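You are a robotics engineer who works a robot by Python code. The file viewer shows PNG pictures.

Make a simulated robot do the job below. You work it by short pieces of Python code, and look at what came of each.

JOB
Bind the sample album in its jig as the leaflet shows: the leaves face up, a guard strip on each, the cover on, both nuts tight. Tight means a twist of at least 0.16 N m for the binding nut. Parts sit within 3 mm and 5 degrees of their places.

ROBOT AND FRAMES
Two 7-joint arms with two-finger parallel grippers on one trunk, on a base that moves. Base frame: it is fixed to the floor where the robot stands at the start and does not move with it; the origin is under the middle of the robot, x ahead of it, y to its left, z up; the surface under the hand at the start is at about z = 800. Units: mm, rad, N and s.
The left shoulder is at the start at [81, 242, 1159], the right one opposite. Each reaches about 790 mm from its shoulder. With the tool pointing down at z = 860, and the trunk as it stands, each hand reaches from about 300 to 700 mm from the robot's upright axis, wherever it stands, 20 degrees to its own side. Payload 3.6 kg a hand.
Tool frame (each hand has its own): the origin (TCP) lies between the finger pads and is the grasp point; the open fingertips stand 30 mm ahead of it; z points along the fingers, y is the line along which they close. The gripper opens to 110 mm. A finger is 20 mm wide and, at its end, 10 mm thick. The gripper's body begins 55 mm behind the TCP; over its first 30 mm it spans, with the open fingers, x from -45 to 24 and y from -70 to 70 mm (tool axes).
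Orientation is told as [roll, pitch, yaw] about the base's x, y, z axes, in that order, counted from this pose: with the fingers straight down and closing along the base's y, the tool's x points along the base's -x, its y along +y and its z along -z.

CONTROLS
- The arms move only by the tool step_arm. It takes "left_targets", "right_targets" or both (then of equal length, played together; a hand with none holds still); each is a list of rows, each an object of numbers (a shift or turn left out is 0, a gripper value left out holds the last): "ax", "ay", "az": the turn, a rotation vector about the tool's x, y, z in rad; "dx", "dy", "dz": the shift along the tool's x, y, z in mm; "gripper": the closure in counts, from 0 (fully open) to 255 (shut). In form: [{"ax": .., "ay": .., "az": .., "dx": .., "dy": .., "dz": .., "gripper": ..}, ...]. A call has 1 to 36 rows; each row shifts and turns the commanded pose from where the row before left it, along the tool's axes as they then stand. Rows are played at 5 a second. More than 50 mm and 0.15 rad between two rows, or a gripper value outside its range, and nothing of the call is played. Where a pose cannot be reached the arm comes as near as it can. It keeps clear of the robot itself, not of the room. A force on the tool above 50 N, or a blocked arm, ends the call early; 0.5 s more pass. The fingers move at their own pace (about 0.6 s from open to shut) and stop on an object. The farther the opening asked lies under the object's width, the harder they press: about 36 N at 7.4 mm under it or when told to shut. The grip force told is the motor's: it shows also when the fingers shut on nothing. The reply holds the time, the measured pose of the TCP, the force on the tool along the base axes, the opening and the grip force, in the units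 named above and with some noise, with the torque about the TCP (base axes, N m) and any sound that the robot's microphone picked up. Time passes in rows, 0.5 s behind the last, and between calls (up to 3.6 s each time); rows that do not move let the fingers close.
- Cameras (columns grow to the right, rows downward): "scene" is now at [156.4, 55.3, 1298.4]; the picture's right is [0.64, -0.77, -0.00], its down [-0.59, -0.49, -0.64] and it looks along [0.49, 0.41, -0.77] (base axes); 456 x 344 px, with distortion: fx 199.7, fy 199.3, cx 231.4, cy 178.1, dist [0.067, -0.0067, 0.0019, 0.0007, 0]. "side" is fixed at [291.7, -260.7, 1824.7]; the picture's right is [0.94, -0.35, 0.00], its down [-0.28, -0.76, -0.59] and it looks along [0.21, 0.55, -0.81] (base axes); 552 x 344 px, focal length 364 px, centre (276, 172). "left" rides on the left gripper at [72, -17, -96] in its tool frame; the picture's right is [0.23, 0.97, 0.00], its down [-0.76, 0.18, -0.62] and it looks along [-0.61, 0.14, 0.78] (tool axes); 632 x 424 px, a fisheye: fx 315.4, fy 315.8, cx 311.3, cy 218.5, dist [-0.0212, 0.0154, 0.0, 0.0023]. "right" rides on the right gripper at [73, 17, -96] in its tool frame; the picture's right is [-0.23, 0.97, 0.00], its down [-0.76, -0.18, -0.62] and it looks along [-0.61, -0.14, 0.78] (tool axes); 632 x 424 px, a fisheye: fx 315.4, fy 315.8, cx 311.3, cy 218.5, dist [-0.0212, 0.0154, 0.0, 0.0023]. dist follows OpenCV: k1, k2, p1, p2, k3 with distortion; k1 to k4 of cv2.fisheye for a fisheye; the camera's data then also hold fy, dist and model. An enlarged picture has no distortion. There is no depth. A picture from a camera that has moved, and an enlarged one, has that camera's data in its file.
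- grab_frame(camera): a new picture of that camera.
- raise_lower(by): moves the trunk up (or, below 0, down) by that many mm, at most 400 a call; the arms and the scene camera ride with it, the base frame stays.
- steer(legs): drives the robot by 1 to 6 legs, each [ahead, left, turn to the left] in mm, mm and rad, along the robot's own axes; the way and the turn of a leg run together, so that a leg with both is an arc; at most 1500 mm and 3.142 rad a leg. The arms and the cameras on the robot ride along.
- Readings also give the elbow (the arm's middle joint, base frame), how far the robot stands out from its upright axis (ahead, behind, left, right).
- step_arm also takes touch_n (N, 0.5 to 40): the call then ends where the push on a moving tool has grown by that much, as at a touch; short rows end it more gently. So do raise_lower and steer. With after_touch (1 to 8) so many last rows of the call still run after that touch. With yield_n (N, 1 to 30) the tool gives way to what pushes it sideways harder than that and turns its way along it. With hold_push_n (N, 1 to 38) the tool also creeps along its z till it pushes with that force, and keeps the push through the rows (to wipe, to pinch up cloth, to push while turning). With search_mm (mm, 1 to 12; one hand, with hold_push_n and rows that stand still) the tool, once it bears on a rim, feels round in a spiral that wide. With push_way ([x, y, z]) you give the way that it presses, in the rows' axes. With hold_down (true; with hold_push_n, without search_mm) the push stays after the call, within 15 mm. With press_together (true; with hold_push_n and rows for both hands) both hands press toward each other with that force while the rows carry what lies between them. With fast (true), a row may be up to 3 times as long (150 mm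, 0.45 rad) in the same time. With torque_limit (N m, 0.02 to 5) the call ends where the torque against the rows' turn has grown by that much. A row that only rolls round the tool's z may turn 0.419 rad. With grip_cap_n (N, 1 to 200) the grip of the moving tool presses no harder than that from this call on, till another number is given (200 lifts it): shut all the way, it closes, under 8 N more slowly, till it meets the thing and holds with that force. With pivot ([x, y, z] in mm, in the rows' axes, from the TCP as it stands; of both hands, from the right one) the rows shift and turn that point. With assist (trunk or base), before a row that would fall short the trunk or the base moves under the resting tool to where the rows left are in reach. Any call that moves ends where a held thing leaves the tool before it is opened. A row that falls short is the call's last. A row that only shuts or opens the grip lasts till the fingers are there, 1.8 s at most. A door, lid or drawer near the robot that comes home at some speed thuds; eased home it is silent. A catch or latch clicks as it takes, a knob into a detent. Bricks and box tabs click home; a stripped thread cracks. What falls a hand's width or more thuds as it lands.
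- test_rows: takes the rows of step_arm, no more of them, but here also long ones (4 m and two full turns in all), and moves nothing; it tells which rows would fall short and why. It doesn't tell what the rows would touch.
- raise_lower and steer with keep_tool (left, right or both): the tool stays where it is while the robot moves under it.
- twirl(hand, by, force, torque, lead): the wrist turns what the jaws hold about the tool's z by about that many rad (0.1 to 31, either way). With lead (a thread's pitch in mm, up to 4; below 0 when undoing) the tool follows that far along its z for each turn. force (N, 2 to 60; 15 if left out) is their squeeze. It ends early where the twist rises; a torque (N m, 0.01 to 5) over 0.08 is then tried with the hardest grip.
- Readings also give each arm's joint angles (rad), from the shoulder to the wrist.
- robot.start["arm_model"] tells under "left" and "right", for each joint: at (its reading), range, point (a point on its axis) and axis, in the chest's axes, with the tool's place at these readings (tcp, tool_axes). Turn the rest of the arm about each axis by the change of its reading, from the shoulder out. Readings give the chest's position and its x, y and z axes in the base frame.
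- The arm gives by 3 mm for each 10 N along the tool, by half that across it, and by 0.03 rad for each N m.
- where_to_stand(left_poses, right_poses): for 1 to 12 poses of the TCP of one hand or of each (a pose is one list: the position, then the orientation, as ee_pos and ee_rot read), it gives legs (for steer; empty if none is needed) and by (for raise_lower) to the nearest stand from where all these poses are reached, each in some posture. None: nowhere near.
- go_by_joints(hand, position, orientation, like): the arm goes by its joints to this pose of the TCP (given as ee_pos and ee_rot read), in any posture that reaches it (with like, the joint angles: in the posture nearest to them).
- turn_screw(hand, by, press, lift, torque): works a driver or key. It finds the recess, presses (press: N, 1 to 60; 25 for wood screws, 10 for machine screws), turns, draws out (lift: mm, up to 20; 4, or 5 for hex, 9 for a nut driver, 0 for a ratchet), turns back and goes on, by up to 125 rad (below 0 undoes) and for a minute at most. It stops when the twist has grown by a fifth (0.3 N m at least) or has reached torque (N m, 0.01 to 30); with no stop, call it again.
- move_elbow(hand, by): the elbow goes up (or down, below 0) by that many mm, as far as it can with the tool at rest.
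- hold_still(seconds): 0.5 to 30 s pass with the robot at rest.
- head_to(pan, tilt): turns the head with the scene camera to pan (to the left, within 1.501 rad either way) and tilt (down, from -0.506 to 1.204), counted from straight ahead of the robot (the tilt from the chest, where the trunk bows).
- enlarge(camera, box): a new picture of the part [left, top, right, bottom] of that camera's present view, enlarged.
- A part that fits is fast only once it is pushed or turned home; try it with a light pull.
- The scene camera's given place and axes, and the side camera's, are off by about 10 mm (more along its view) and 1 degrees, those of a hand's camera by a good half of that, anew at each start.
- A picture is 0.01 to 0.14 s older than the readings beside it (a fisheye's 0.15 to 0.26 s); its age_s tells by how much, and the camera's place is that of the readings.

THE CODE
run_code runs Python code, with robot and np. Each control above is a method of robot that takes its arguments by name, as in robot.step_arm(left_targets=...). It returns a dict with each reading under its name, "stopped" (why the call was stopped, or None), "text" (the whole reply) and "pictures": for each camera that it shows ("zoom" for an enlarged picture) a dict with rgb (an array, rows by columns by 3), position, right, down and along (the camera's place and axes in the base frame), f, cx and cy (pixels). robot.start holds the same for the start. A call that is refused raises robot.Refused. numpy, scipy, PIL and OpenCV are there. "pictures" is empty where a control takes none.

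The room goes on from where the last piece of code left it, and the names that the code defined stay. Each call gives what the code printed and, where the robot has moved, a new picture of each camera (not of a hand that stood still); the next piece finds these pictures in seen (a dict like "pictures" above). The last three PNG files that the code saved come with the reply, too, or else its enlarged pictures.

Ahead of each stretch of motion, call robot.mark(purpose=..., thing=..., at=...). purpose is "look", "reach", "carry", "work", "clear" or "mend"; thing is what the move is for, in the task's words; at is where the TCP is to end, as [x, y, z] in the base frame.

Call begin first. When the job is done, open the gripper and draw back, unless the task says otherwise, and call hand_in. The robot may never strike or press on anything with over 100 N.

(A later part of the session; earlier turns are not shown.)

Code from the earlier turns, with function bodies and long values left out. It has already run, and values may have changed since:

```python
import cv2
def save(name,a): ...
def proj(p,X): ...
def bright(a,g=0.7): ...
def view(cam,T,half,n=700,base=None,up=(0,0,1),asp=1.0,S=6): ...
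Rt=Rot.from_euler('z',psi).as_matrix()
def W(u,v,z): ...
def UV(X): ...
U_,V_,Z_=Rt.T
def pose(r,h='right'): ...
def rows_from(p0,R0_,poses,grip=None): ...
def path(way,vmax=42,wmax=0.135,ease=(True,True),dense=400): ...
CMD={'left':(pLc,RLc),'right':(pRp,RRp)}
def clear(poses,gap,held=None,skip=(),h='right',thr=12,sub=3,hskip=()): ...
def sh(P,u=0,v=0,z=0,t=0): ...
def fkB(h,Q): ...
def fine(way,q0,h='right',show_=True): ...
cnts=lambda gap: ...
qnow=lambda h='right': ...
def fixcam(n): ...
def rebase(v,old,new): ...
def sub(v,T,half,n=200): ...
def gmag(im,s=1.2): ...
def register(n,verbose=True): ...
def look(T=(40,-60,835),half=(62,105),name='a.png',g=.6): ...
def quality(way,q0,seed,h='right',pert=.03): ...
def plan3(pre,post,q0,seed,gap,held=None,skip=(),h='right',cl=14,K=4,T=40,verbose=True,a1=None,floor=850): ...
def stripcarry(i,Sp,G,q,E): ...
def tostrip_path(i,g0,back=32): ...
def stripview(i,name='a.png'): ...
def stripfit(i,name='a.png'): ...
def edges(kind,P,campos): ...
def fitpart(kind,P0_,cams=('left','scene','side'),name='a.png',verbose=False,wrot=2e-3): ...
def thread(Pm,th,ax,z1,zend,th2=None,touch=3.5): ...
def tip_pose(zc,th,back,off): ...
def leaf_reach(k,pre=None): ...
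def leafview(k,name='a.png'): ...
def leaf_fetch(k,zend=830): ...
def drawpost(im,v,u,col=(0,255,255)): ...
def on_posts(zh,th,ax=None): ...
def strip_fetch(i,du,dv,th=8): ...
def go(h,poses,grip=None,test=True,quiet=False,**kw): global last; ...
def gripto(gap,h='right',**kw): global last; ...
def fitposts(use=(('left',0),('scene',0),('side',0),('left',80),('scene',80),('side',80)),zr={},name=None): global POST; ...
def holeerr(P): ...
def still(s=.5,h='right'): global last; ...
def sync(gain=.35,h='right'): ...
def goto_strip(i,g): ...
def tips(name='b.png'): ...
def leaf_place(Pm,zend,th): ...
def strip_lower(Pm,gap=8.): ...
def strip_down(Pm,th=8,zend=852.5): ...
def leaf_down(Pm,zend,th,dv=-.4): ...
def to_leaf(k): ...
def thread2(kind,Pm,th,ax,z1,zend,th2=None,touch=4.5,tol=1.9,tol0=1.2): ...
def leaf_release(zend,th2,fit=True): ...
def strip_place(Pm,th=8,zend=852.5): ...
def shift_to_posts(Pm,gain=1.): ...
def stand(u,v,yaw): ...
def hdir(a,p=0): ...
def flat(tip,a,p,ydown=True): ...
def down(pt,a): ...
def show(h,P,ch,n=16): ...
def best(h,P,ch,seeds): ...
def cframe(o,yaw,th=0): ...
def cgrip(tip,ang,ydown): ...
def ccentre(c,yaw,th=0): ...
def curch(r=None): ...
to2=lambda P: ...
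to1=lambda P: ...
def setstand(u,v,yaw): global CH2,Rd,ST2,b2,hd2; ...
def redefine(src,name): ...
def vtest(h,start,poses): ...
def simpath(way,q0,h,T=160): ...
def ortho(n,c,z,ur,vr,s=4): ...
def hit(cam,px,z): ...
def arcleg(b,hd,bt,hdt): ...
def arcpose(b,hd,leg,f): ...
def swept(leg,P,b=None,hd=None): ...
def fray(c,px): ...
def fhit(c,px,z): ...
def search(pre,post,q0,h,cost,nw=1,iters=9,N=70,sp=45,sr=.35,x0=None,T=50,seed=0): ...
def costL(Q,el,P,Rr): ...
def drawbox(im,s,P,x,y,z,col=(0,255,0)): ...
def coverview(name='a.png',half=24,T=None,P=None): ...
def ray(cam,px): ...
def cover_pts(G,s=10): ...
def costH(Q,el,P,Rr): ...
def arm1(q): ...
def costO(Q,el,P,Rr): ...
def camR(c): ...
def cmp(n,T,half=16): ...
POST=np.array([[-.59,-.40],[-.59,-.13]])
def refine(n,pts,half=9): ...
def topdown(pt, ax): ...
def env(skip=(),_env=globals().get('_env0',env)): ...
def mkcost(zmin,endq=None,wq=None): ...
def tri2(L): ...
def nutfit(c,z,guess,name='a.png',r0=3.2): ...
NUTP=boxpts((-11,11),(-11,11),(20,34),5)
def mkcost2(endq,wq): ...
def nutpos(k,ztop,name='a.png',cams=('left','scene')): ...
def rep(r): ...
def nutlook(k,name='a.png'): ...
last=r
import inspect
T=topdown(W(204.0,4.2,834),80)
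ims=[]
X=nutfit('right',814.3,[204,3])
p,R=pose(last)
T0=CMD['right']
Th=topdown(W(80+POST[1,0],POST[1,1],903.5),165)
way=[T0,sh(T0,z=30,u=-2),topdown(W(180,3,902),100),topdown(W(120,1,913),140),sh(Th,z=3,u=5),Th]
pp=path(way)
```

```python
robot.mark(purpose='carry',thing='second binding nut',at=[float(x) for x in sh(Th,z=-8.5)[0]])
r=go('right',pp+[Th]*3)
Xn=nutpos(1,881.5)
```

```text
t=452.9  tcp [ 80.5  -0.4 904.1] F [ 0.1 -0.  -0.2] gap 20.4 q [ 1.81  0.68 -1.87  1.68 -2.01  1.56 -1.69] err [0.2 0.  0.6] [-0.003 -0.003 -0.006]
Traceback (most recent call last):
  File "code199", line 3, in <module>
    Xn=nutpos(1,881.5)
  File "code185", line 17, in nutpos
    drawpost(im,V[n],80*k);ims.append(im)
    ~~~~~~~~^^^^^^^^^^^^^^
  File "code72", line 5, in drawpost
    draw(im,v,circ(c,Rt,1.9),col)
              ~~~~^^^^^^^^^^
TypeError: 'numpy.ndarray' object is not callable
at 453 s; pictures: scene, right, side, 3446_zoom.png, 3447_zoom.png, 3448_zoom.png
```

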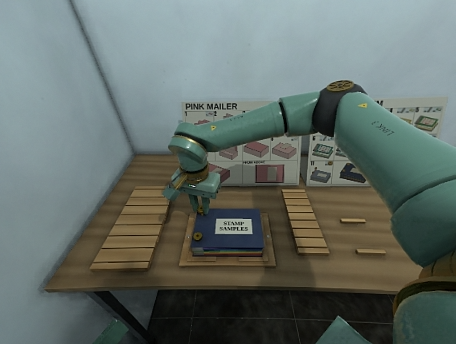

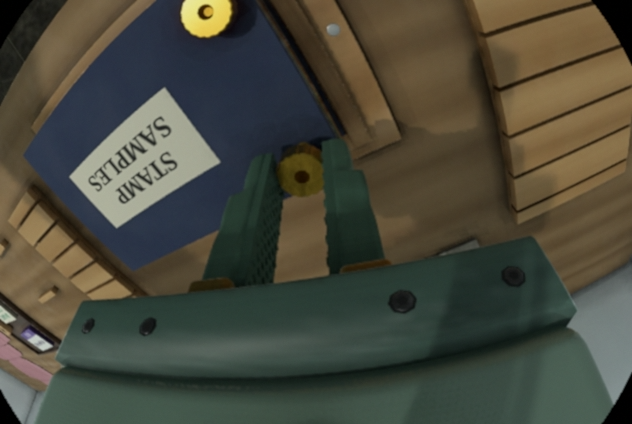

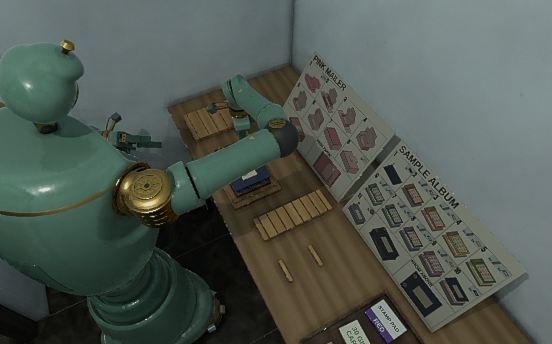

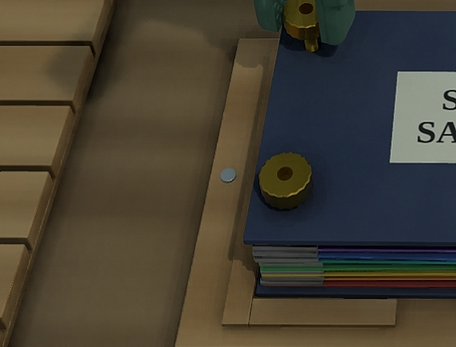

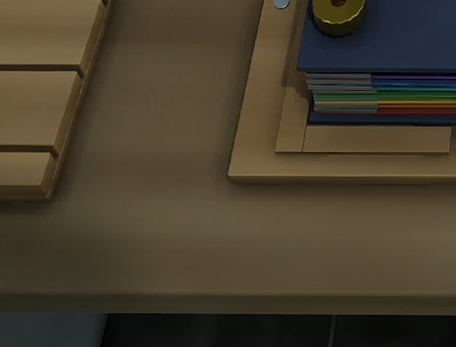

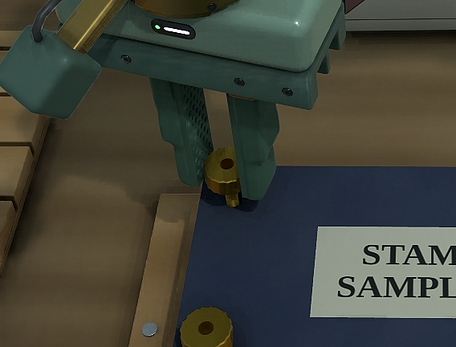

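```python
def circ(c,R,r,n=48):
    t=np.linspace(0,2*np.pi,n);return np.array(c)+r*(np.cos(t)[:,None]*R[:,0]+np.sin(t)[:,None]*R[:,1])
Xn=nutpos(1,882.0)
```

```text
nut off post [ 0.39 -0.28] top z 882.46 bottom 868.46 in tool [-0.16 -0.19 21.64]
at 453 s; pictures: a.png
```

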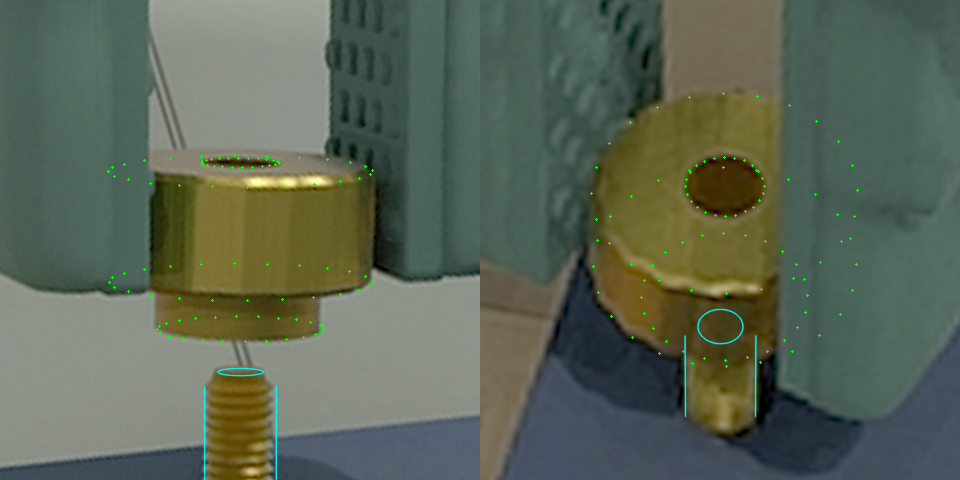

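```python
A=CMD['right']
pp=[sh(A,u=-.3,v=.2,z=-z) for z in (1.5,3,4.2,5.3,6.3,7.3,8.2,9,9.7,10.3,10.8)]
r=go('right',pp,touch_n=3)
rep(r)
Xn=nutpos(1,873.3)
```

```text
t=455.3 stopped in row 10 (right hand): the force on the tool changed by as much as was asked; the commanded pose now lies on the row's line, as far along as the tool got tcp [ 80.5  -0.3 894.7] F [-2.  -0.5  0.7] gap 20.3 q [ 1.79  0.67 -1.87  1.67 -2.02  1.55 -1.69] err [ 0.5 -0.1 -0. ] [-0.003 -0.    -0.007]
t=455.3 stopped in row 10 (right hand): the force on the tool changed by as much as was asked; the commanded pose now lies on the row's line, as far along as the tool got tcp [ 80.5  -0.3 894.7] F [-2.  -0.5  0.7] T [-0.05, 0.09, 0.01] gap 20.3 q7 -1.69 tilt [ 0.    -0.003 -1.   ]
    : [-0.621, 0.719]
stopped in row 10 (right hand): the force on the tool changed by as much as was asked; the commanded pose now lies on the row's line, as far along as the tool got
  nut off post [ 0.23 -0.07] top z 873.07 bottom 859.07 in tool [-0.03 -0.11 21.63]
at 456 s; pictures: scene, right, side, a.png
```

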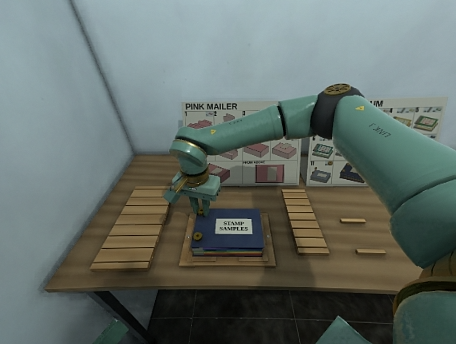

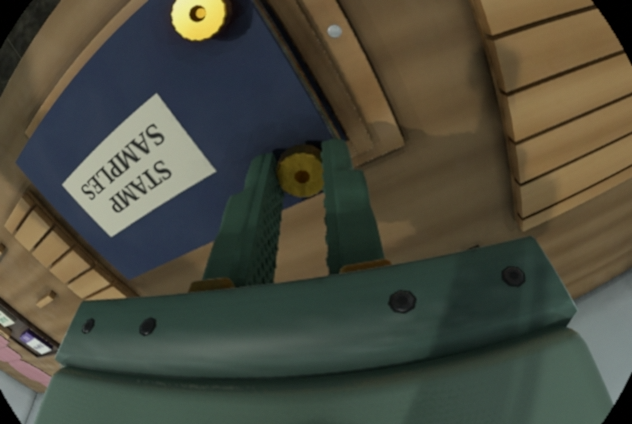

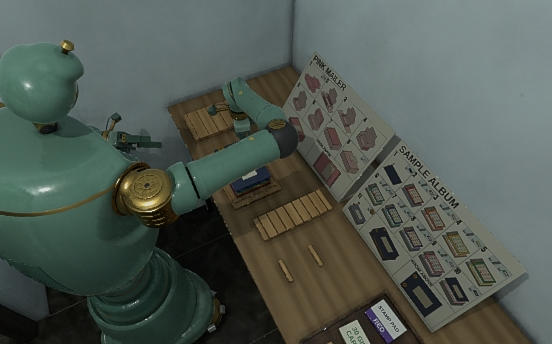

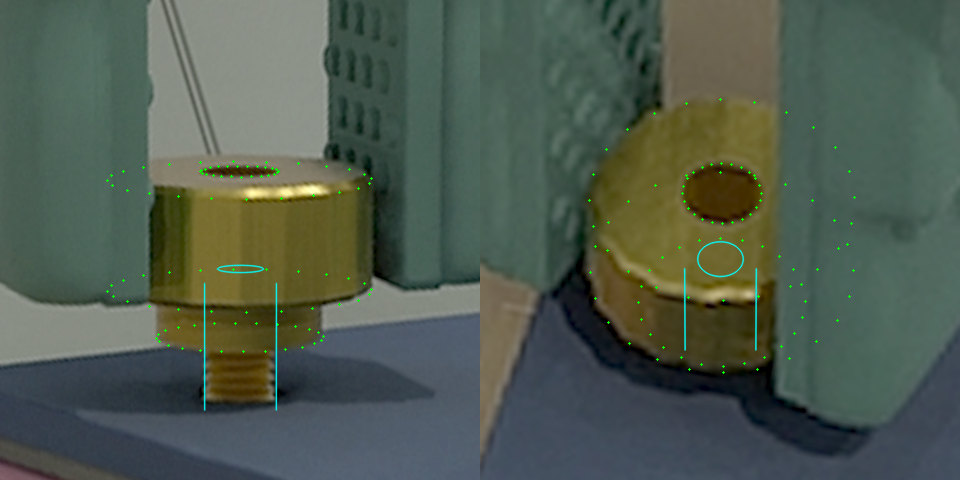

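```python
robot.mark(purpose='work',thing='second binding nut',at=[float(x) for x in W(80+POST[1,0],POST[1,1],890.7)])
d=CMD['right'][1].T@(-0.3*U_)
rows=[dict(az=.1,dx=float(d[0]),dy=float(d[1]))]+[dict(az=.145)]*10
r=robot.step_arm(right_targets=rows,hold_push_n=3);last=r;CMD['right']=pose(r)
rep(r);nutlook(1)
```

```text
t=458.1 None tcp [ 80.9   0.1 894.4] F [ 1.1 -1.9  3.1] T [0.0, 0.03, 0.07] gap 20.3 q7 -0.20 tilt [ 0.005 -0.002 -1.   ]
    : [-0.621, 0.719]
at 458 s; pictures: scene, right, side, a.png
```

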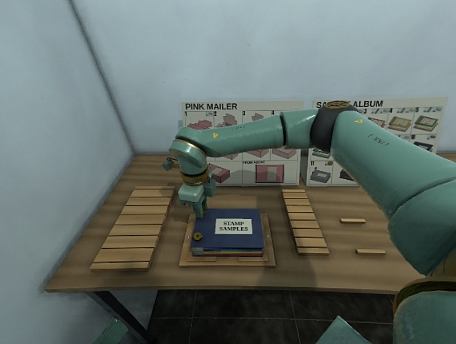

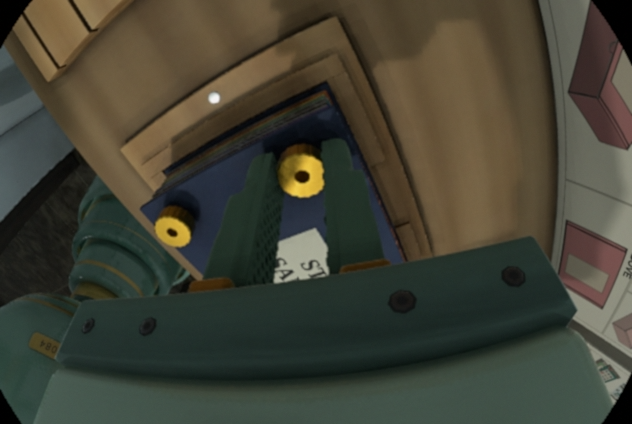

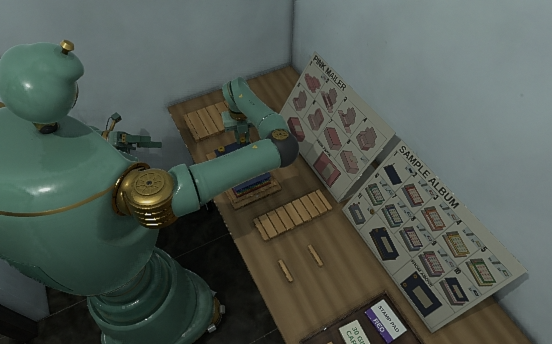

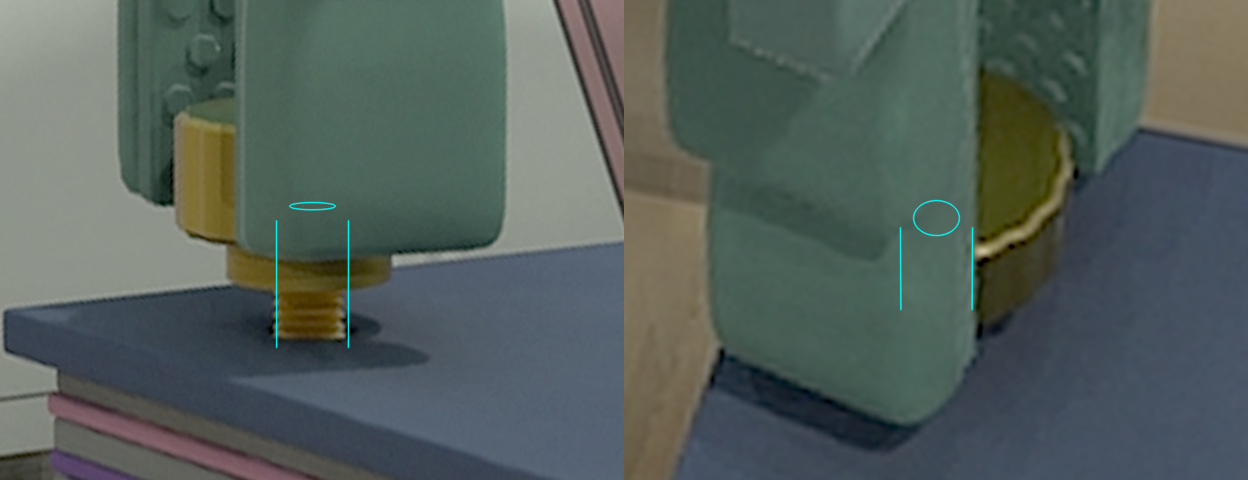

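```python
r=robot.twirl(hand='right',by=31.,force=8.,torque=.24,lead=1.);last=r;CMD['right']=pose(r)
rep(r);nutlook(1);look(name='c.png')
```

```text
t=522.1 None tcp [ 79.6   0.3 893. ] F [-0.6  0.4  0.4] T [-0.01, 0.0, 0.0] gap 33.3 q7 2.75 tilt [ 0.01  -0.007 -1.   ]
    : [-0.621, 0.719]
fingers rolled: 21.991
strokes: 8
at 522 s; pictures: scene, right, side, a.png, c.png
```

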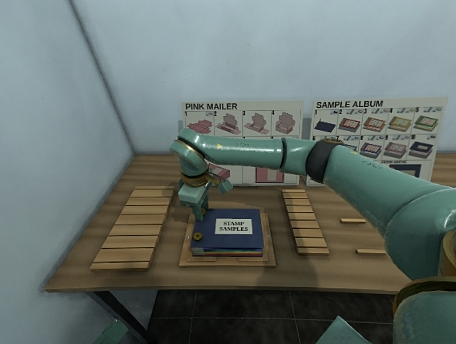

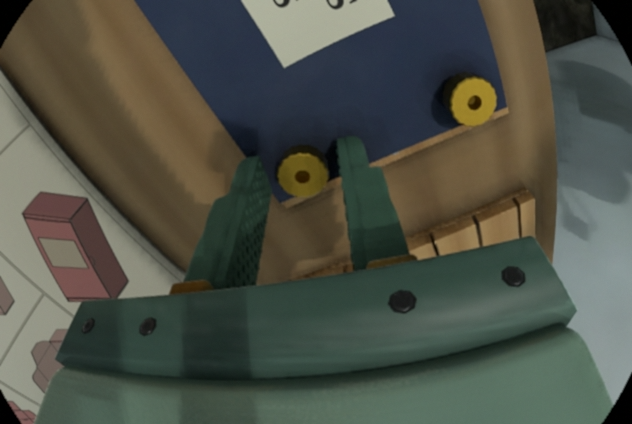

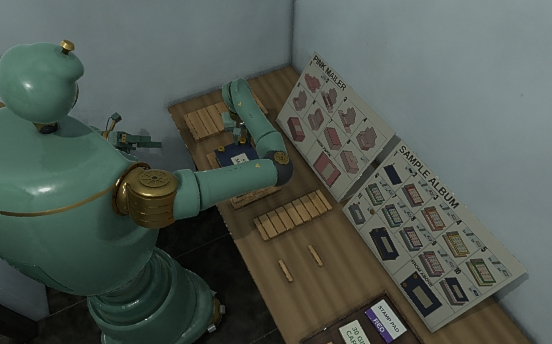

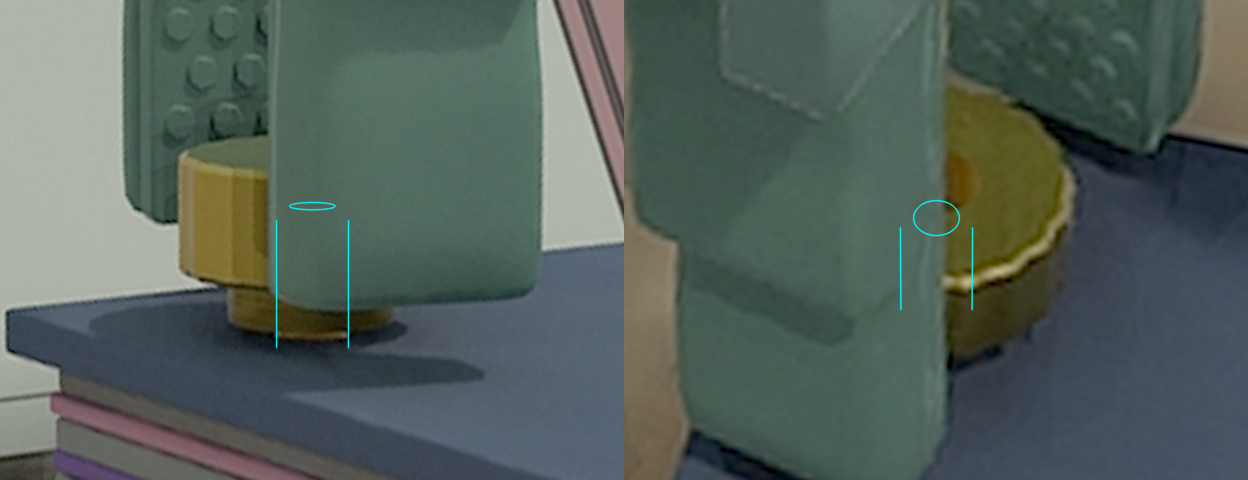

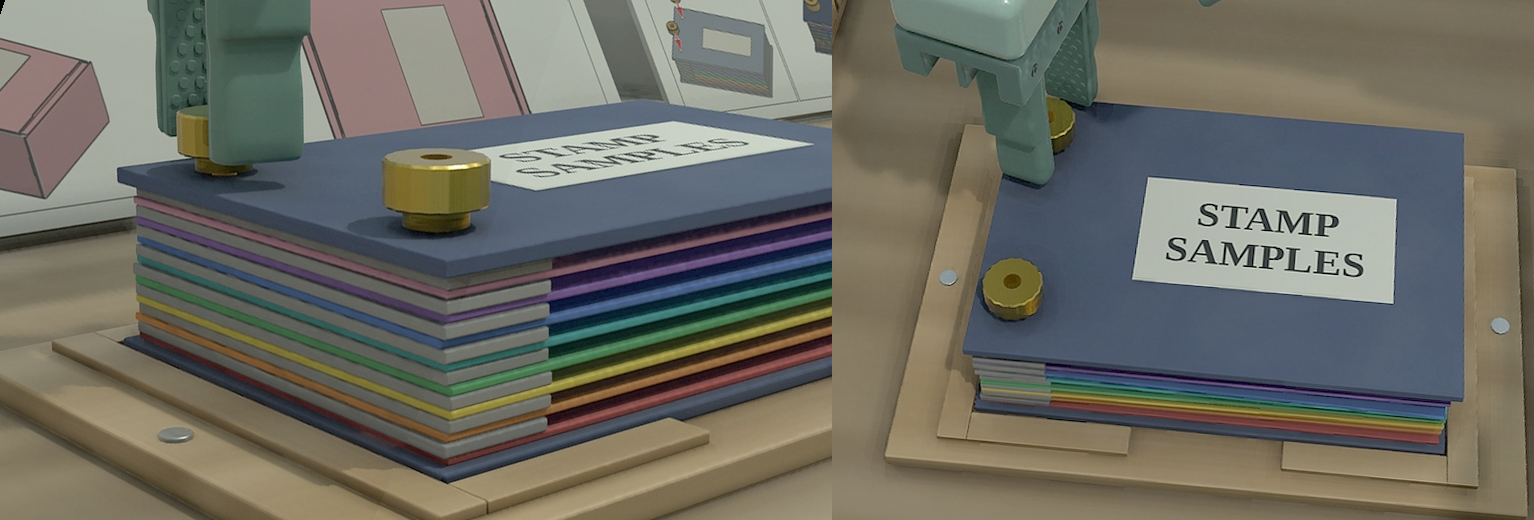

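```python
rows=[dict(az=-.14,dz=1.2)]+[dict(az=-a) for a in(.3,.4,.41,.41,.41,.4,.3,.15)]
print(robot.test_rows(right_targets=rows)['text'][:200])
r=robot.step_arm(right_targets=rows);rep(r)
assert r['stopped'] is None
r=robot.twirl(hand='right',by=12.,force=8.,torque=.24,lead=1.);last=r;CMD['right']=pose(r)
rep(r);nutlook(1);look(name='c.png')
```

```text
every row is in reach
t=524.4 None tcp [ 81.6   0.6 891.6] F [-0.4  0.9 -0.2] T [-0.02, 0.03, 0.01] gap 33.3 q7 0.06 tilt [ 0.008 -0.001 -1.   ]
    : [-0.621, 0.719]
t=548.5 the twist at the wrist rose to the torque asked for tcp [ 79.    0.1 890.7] F [-0.1 -0.1 -0.5] T [-0.02, 0.0, 0.02] gap 33.8 q7 1.03 tilt [ 0.01  -0.005 -1.   ]
    : [-0.621, 0.719]
fingers rolled: 4.032
strokes: 4
stopped: the twist at the wrist rose to the torque asked for
at 549 s; pictures: scene, right, side, a.png, c.png
```

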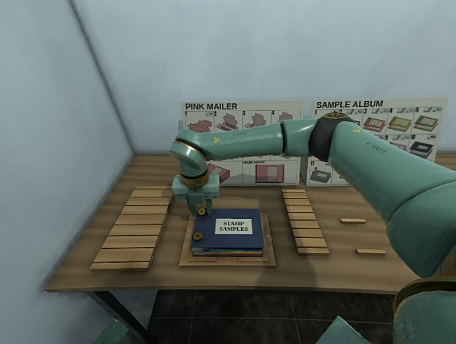

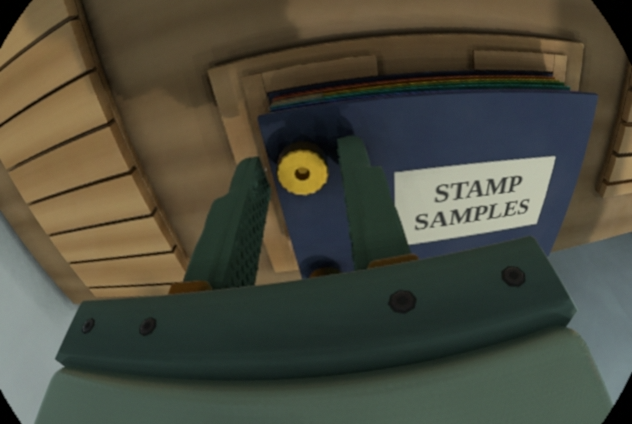

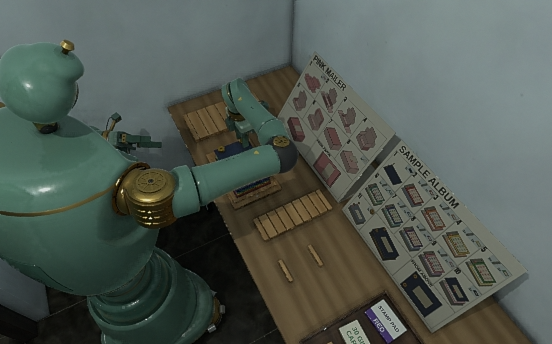

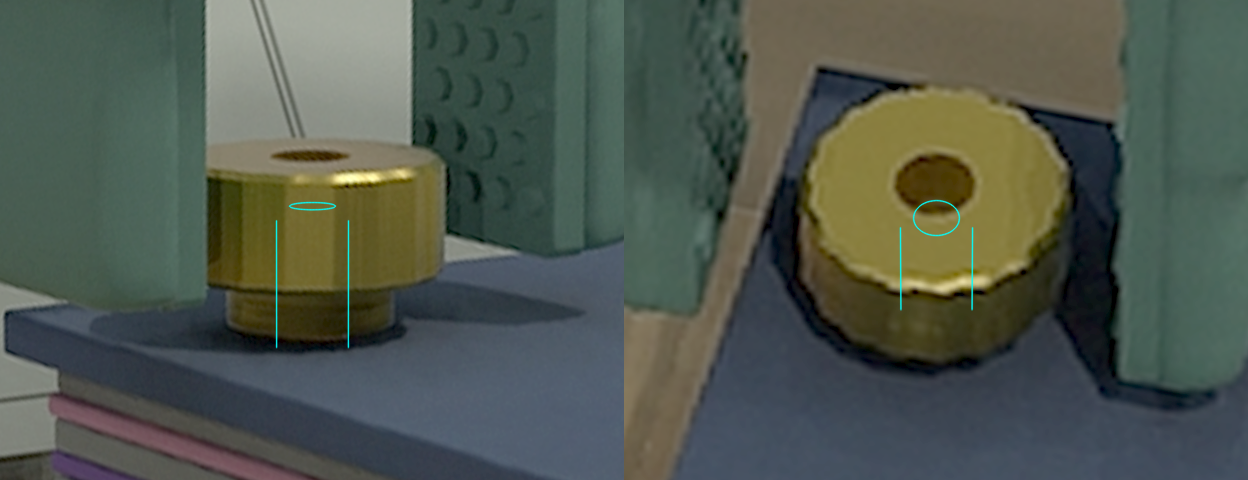

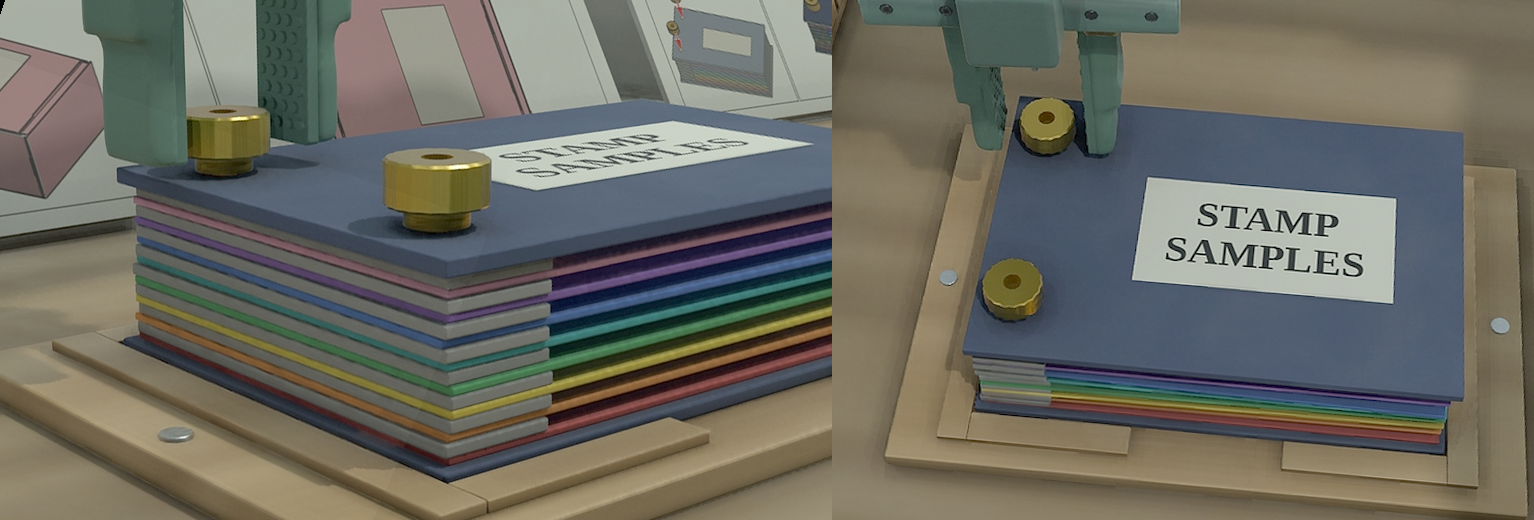

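```python
X1=nutpos(1,869.3,name='a.png');print(UV(X1).round(2))
X0=nutpos(0,869.3,name='b.png');print(UV(X0).round(2))
z=robot.enlarge(camera='side',box=[335,140,535,335])['pictures']['zoom']['rgb'];print(z.shape)
save('c.png',cv2.resize(z,None,fx=2.5,fy=2.5,interpolation=cv2.INTER_CUBIC))
```

```text
nut off post [-0.04  0.11] top z 869.22 bottom 855.22 in tool [ 0.96  0.31 21.49]
[ 80.21  -0.29 869.22]
  nut off post [0.16 0.28] top z 869.13 bottom 855.13 in tool [-78.69  -4.33  20.76]
[  0.42  -0.13 869.13]
(344, 552, 3)
at 549 s; pictures: a.png, b.png, c.png
```

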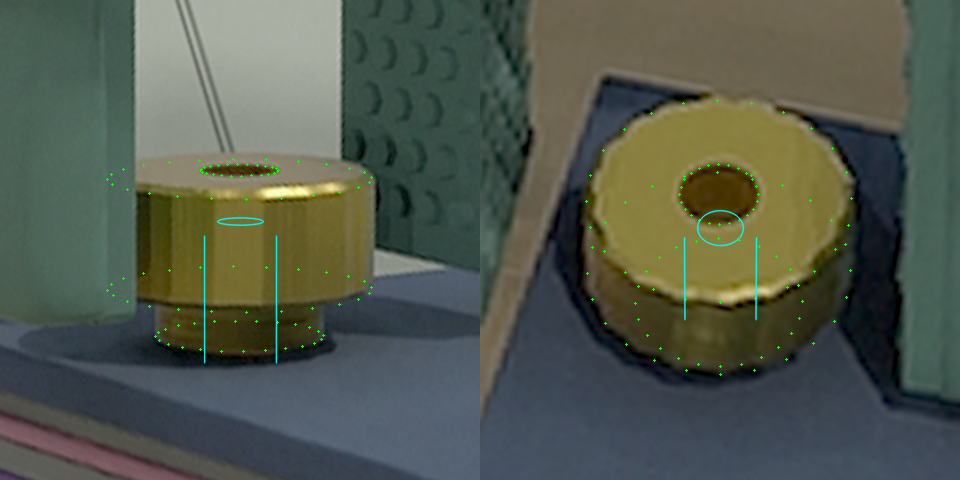

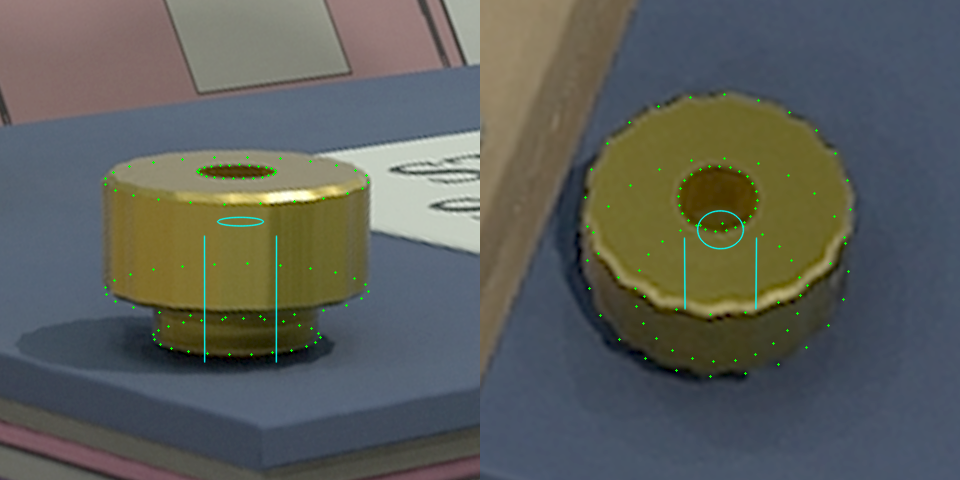

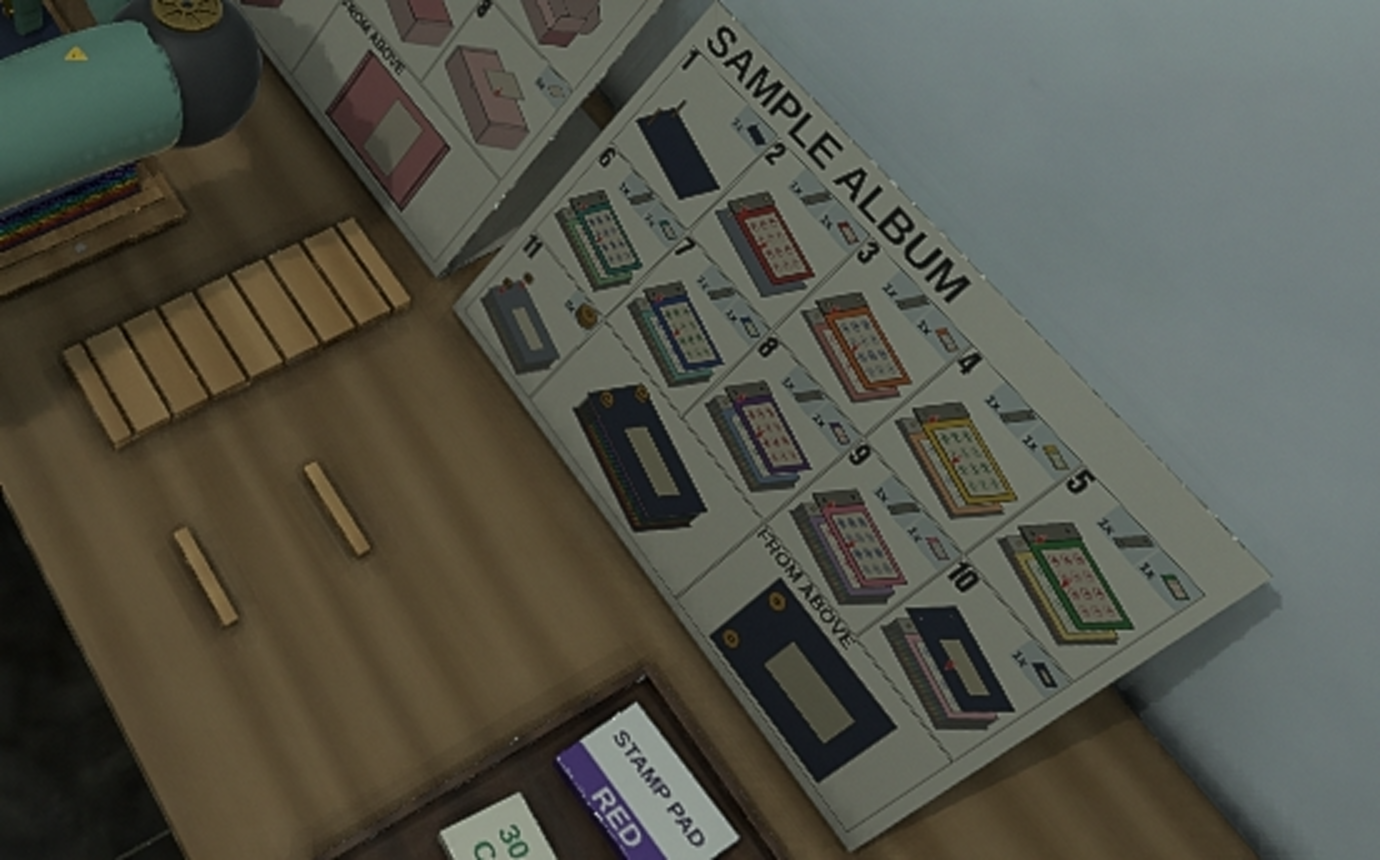

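```python
A=CMD['right'];x=A[1][:,0]@Rt;ax=np.degrees(np.arctan2(x[1],x[0]));print(ax,UV(A[0]).round(1))
way=[A,sh(A,z=32),topdown(W(55,-25,975),ax),topdown(W(-20,-110,1020),ax)]
fine(way,qnow('right') if 'h' in inspect.signature(qnow).parameters else qnow())
pp=path(way,vmax=36);print(np.array([UV(a[0]) for a in pp]).round(0))
gaps=[34 if UV(a[0])[2]<925 else 110 for a in pp]
print(clear(pp,gaps));print(robot.test_rows(right_targets=rows_from(*A,pp,[cnts(g) for g in gaps]))['text'][:200],[cnts(g) for g in gaps])
```

```text
3.215611737060572 [ 79.    0.1 890.7]
  rows 8 margins [1.17 1.09 1.   0.2  0.58 0.79 1.81] dq/row 0.16 elb zmin 1114 end [ 1.79  1.02 -1.44  2.31 -2.13  2.08  1.19]
[[  79.    0.  900.]
 [  79.    0.  921.]
 [  71.   -8.  950.]
 [  56.  -24.  974.]
 [  39.  -43.  992.]
 [  20.  -64. 1006.]
 [  -0.  -87. 1016.]
 [ -14. -103. 1019.]
 [ -20. -110. 1020.]]
{}
every row is in reach [176.32486388384754, 176.32486388384754, 0.46279491833031094, 0.46279491833031094, 0.46279491833031094, 0.46279491833031094, 0.46279491833031094, 0.46279491833031094, 0.46279491833031094]
at 549 s; pictures: scene, side
```

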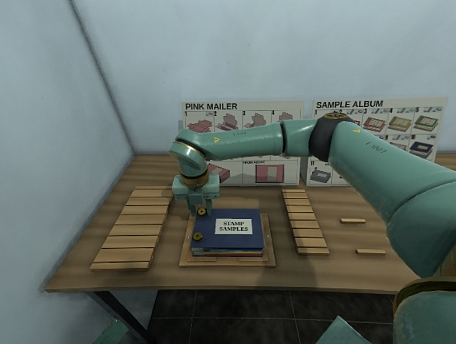

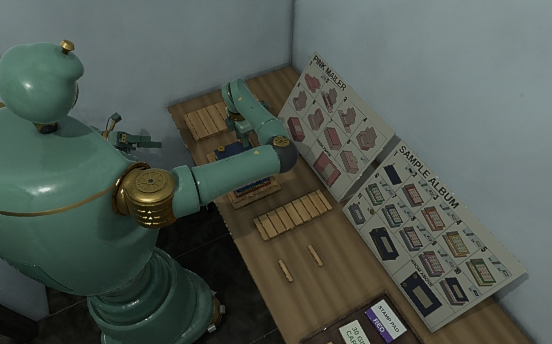

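```python
way=[A,sh(A,z=32),topdown(W(62,-35,975),ax),topdown(W(20,-200,1010),ax)]
fine(way,qnow('right') if 'h' in inspect.signature(qnow).parameters else qnow())
pp=path(way,vmax=36);gaps=[34 if UV(a[0])[2]<925 else 110 for a in pp];c=clear(pp,gaps);print(c);assert not c
robot.mark(purpose='clear',thing='bound sample album',at=[float(x) for x in way[-1][0]])
r=go('right',pp,grip=[cnts(34) if g==34 else 0. for g in gaps])
look(name='c.png');print(r['left_finger_gap'],r['right_finger_gap'])
```

```text
rows 9 margins [1.15 1.09 1.   0.15 0.58 0.81 1.97] dq/row 0.19 elb zmin 1114 end [ 1.82  1.38 -1.49  2.36 -2.14  2.05  0.88]
{}
t=551.0  tcp [  22.  -200.8 1010.7] F [ 0.2 -0.4  0.1] gap 110.1 q [ 1.81  1.39 -1.48  2.36 -2.15  2.06  0.87] err [ 2.  -0.8  0.7] [-0.002 -0.002 -0.   ]
109.9 110.1
at 551 s; pictures: scene, right, side, c.png
```

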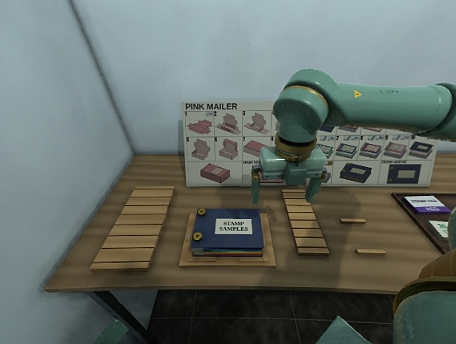

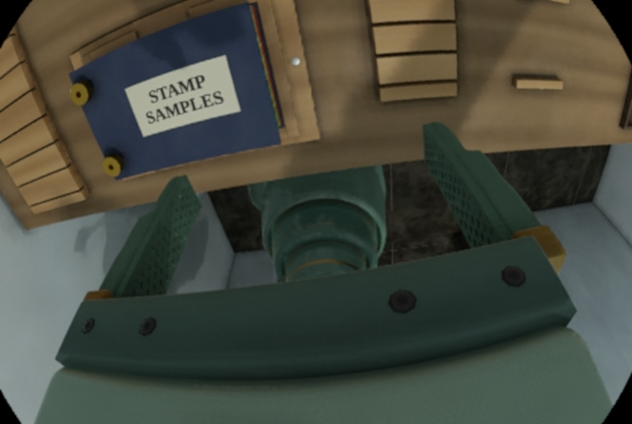

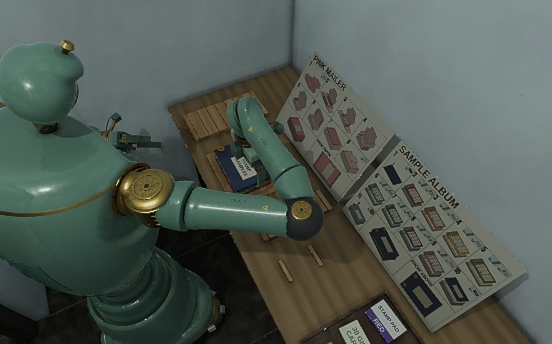

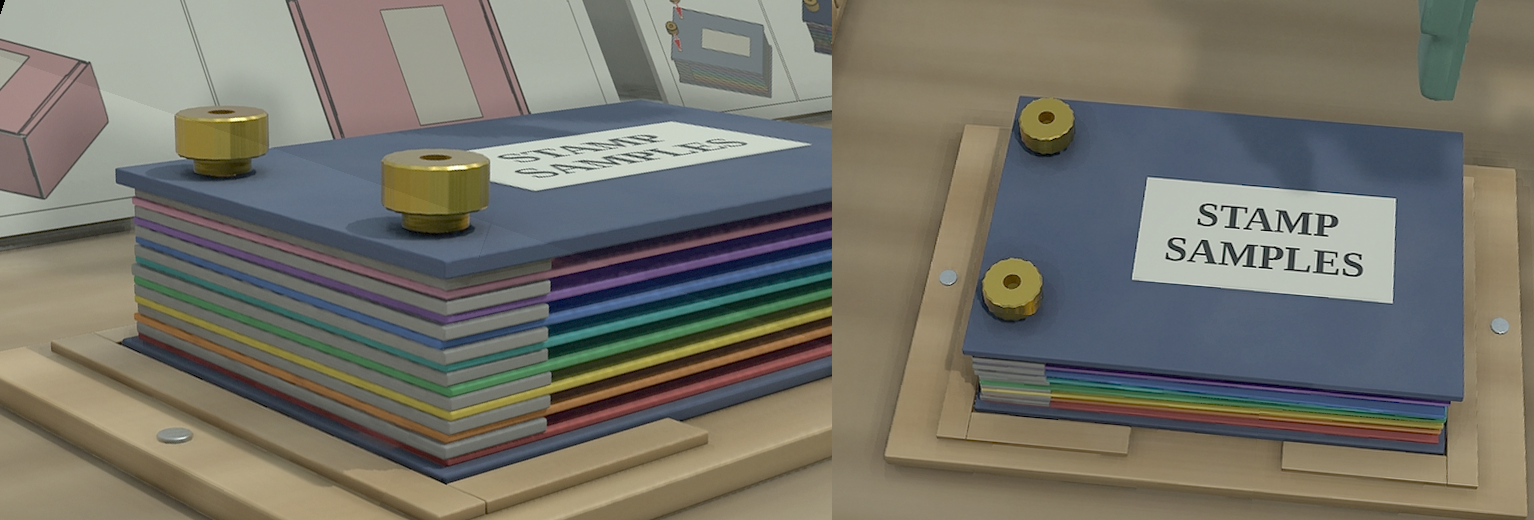

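```python
z=robot.enlarge(camera='right',box=[150,0,350,150])['pictures']['zoom']['rgb'];save('a.png',bright(cv2.resize(z,None,fx=1.6,fy=1.6,interpolation=cv2.INTER_CUBIC),.6))
z=robot.enlarge(camera='scene',box=[70,90,456,300])['pictures']['zoom']['rgb'];save('b.png',bright(cv2.resize(z,None,fx=2.4,fy=2.4,interpolation=cv2.INTER_CUBIC),.7))
```

```text
at 551 s; pictures: a.png, b.png
```

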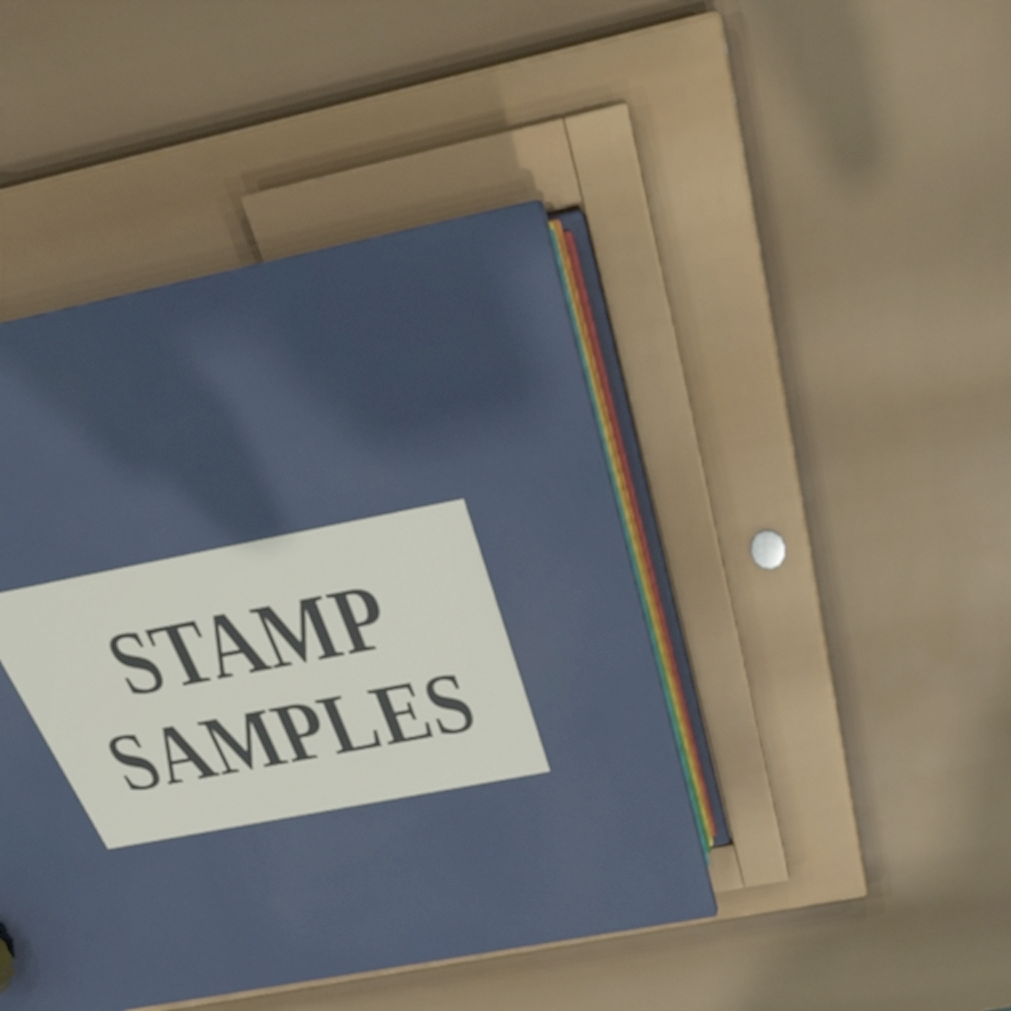

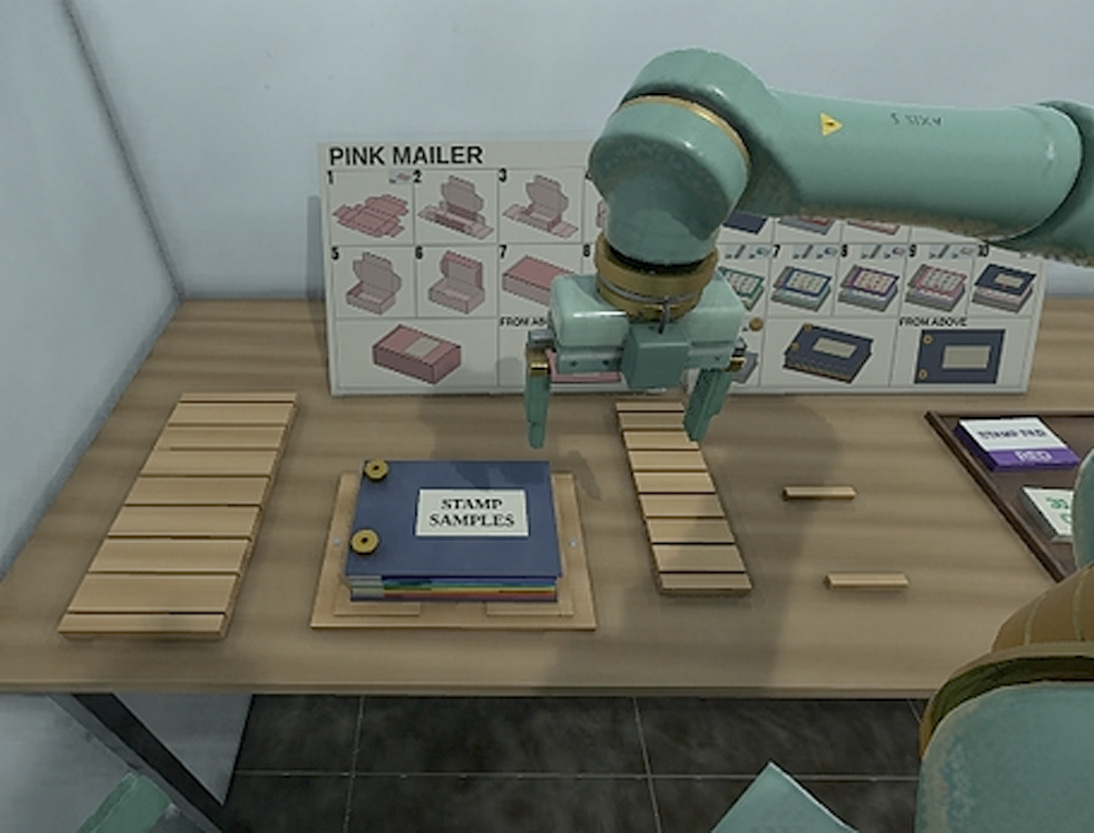

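Request:
hand_in()

```text
Handed in.
```

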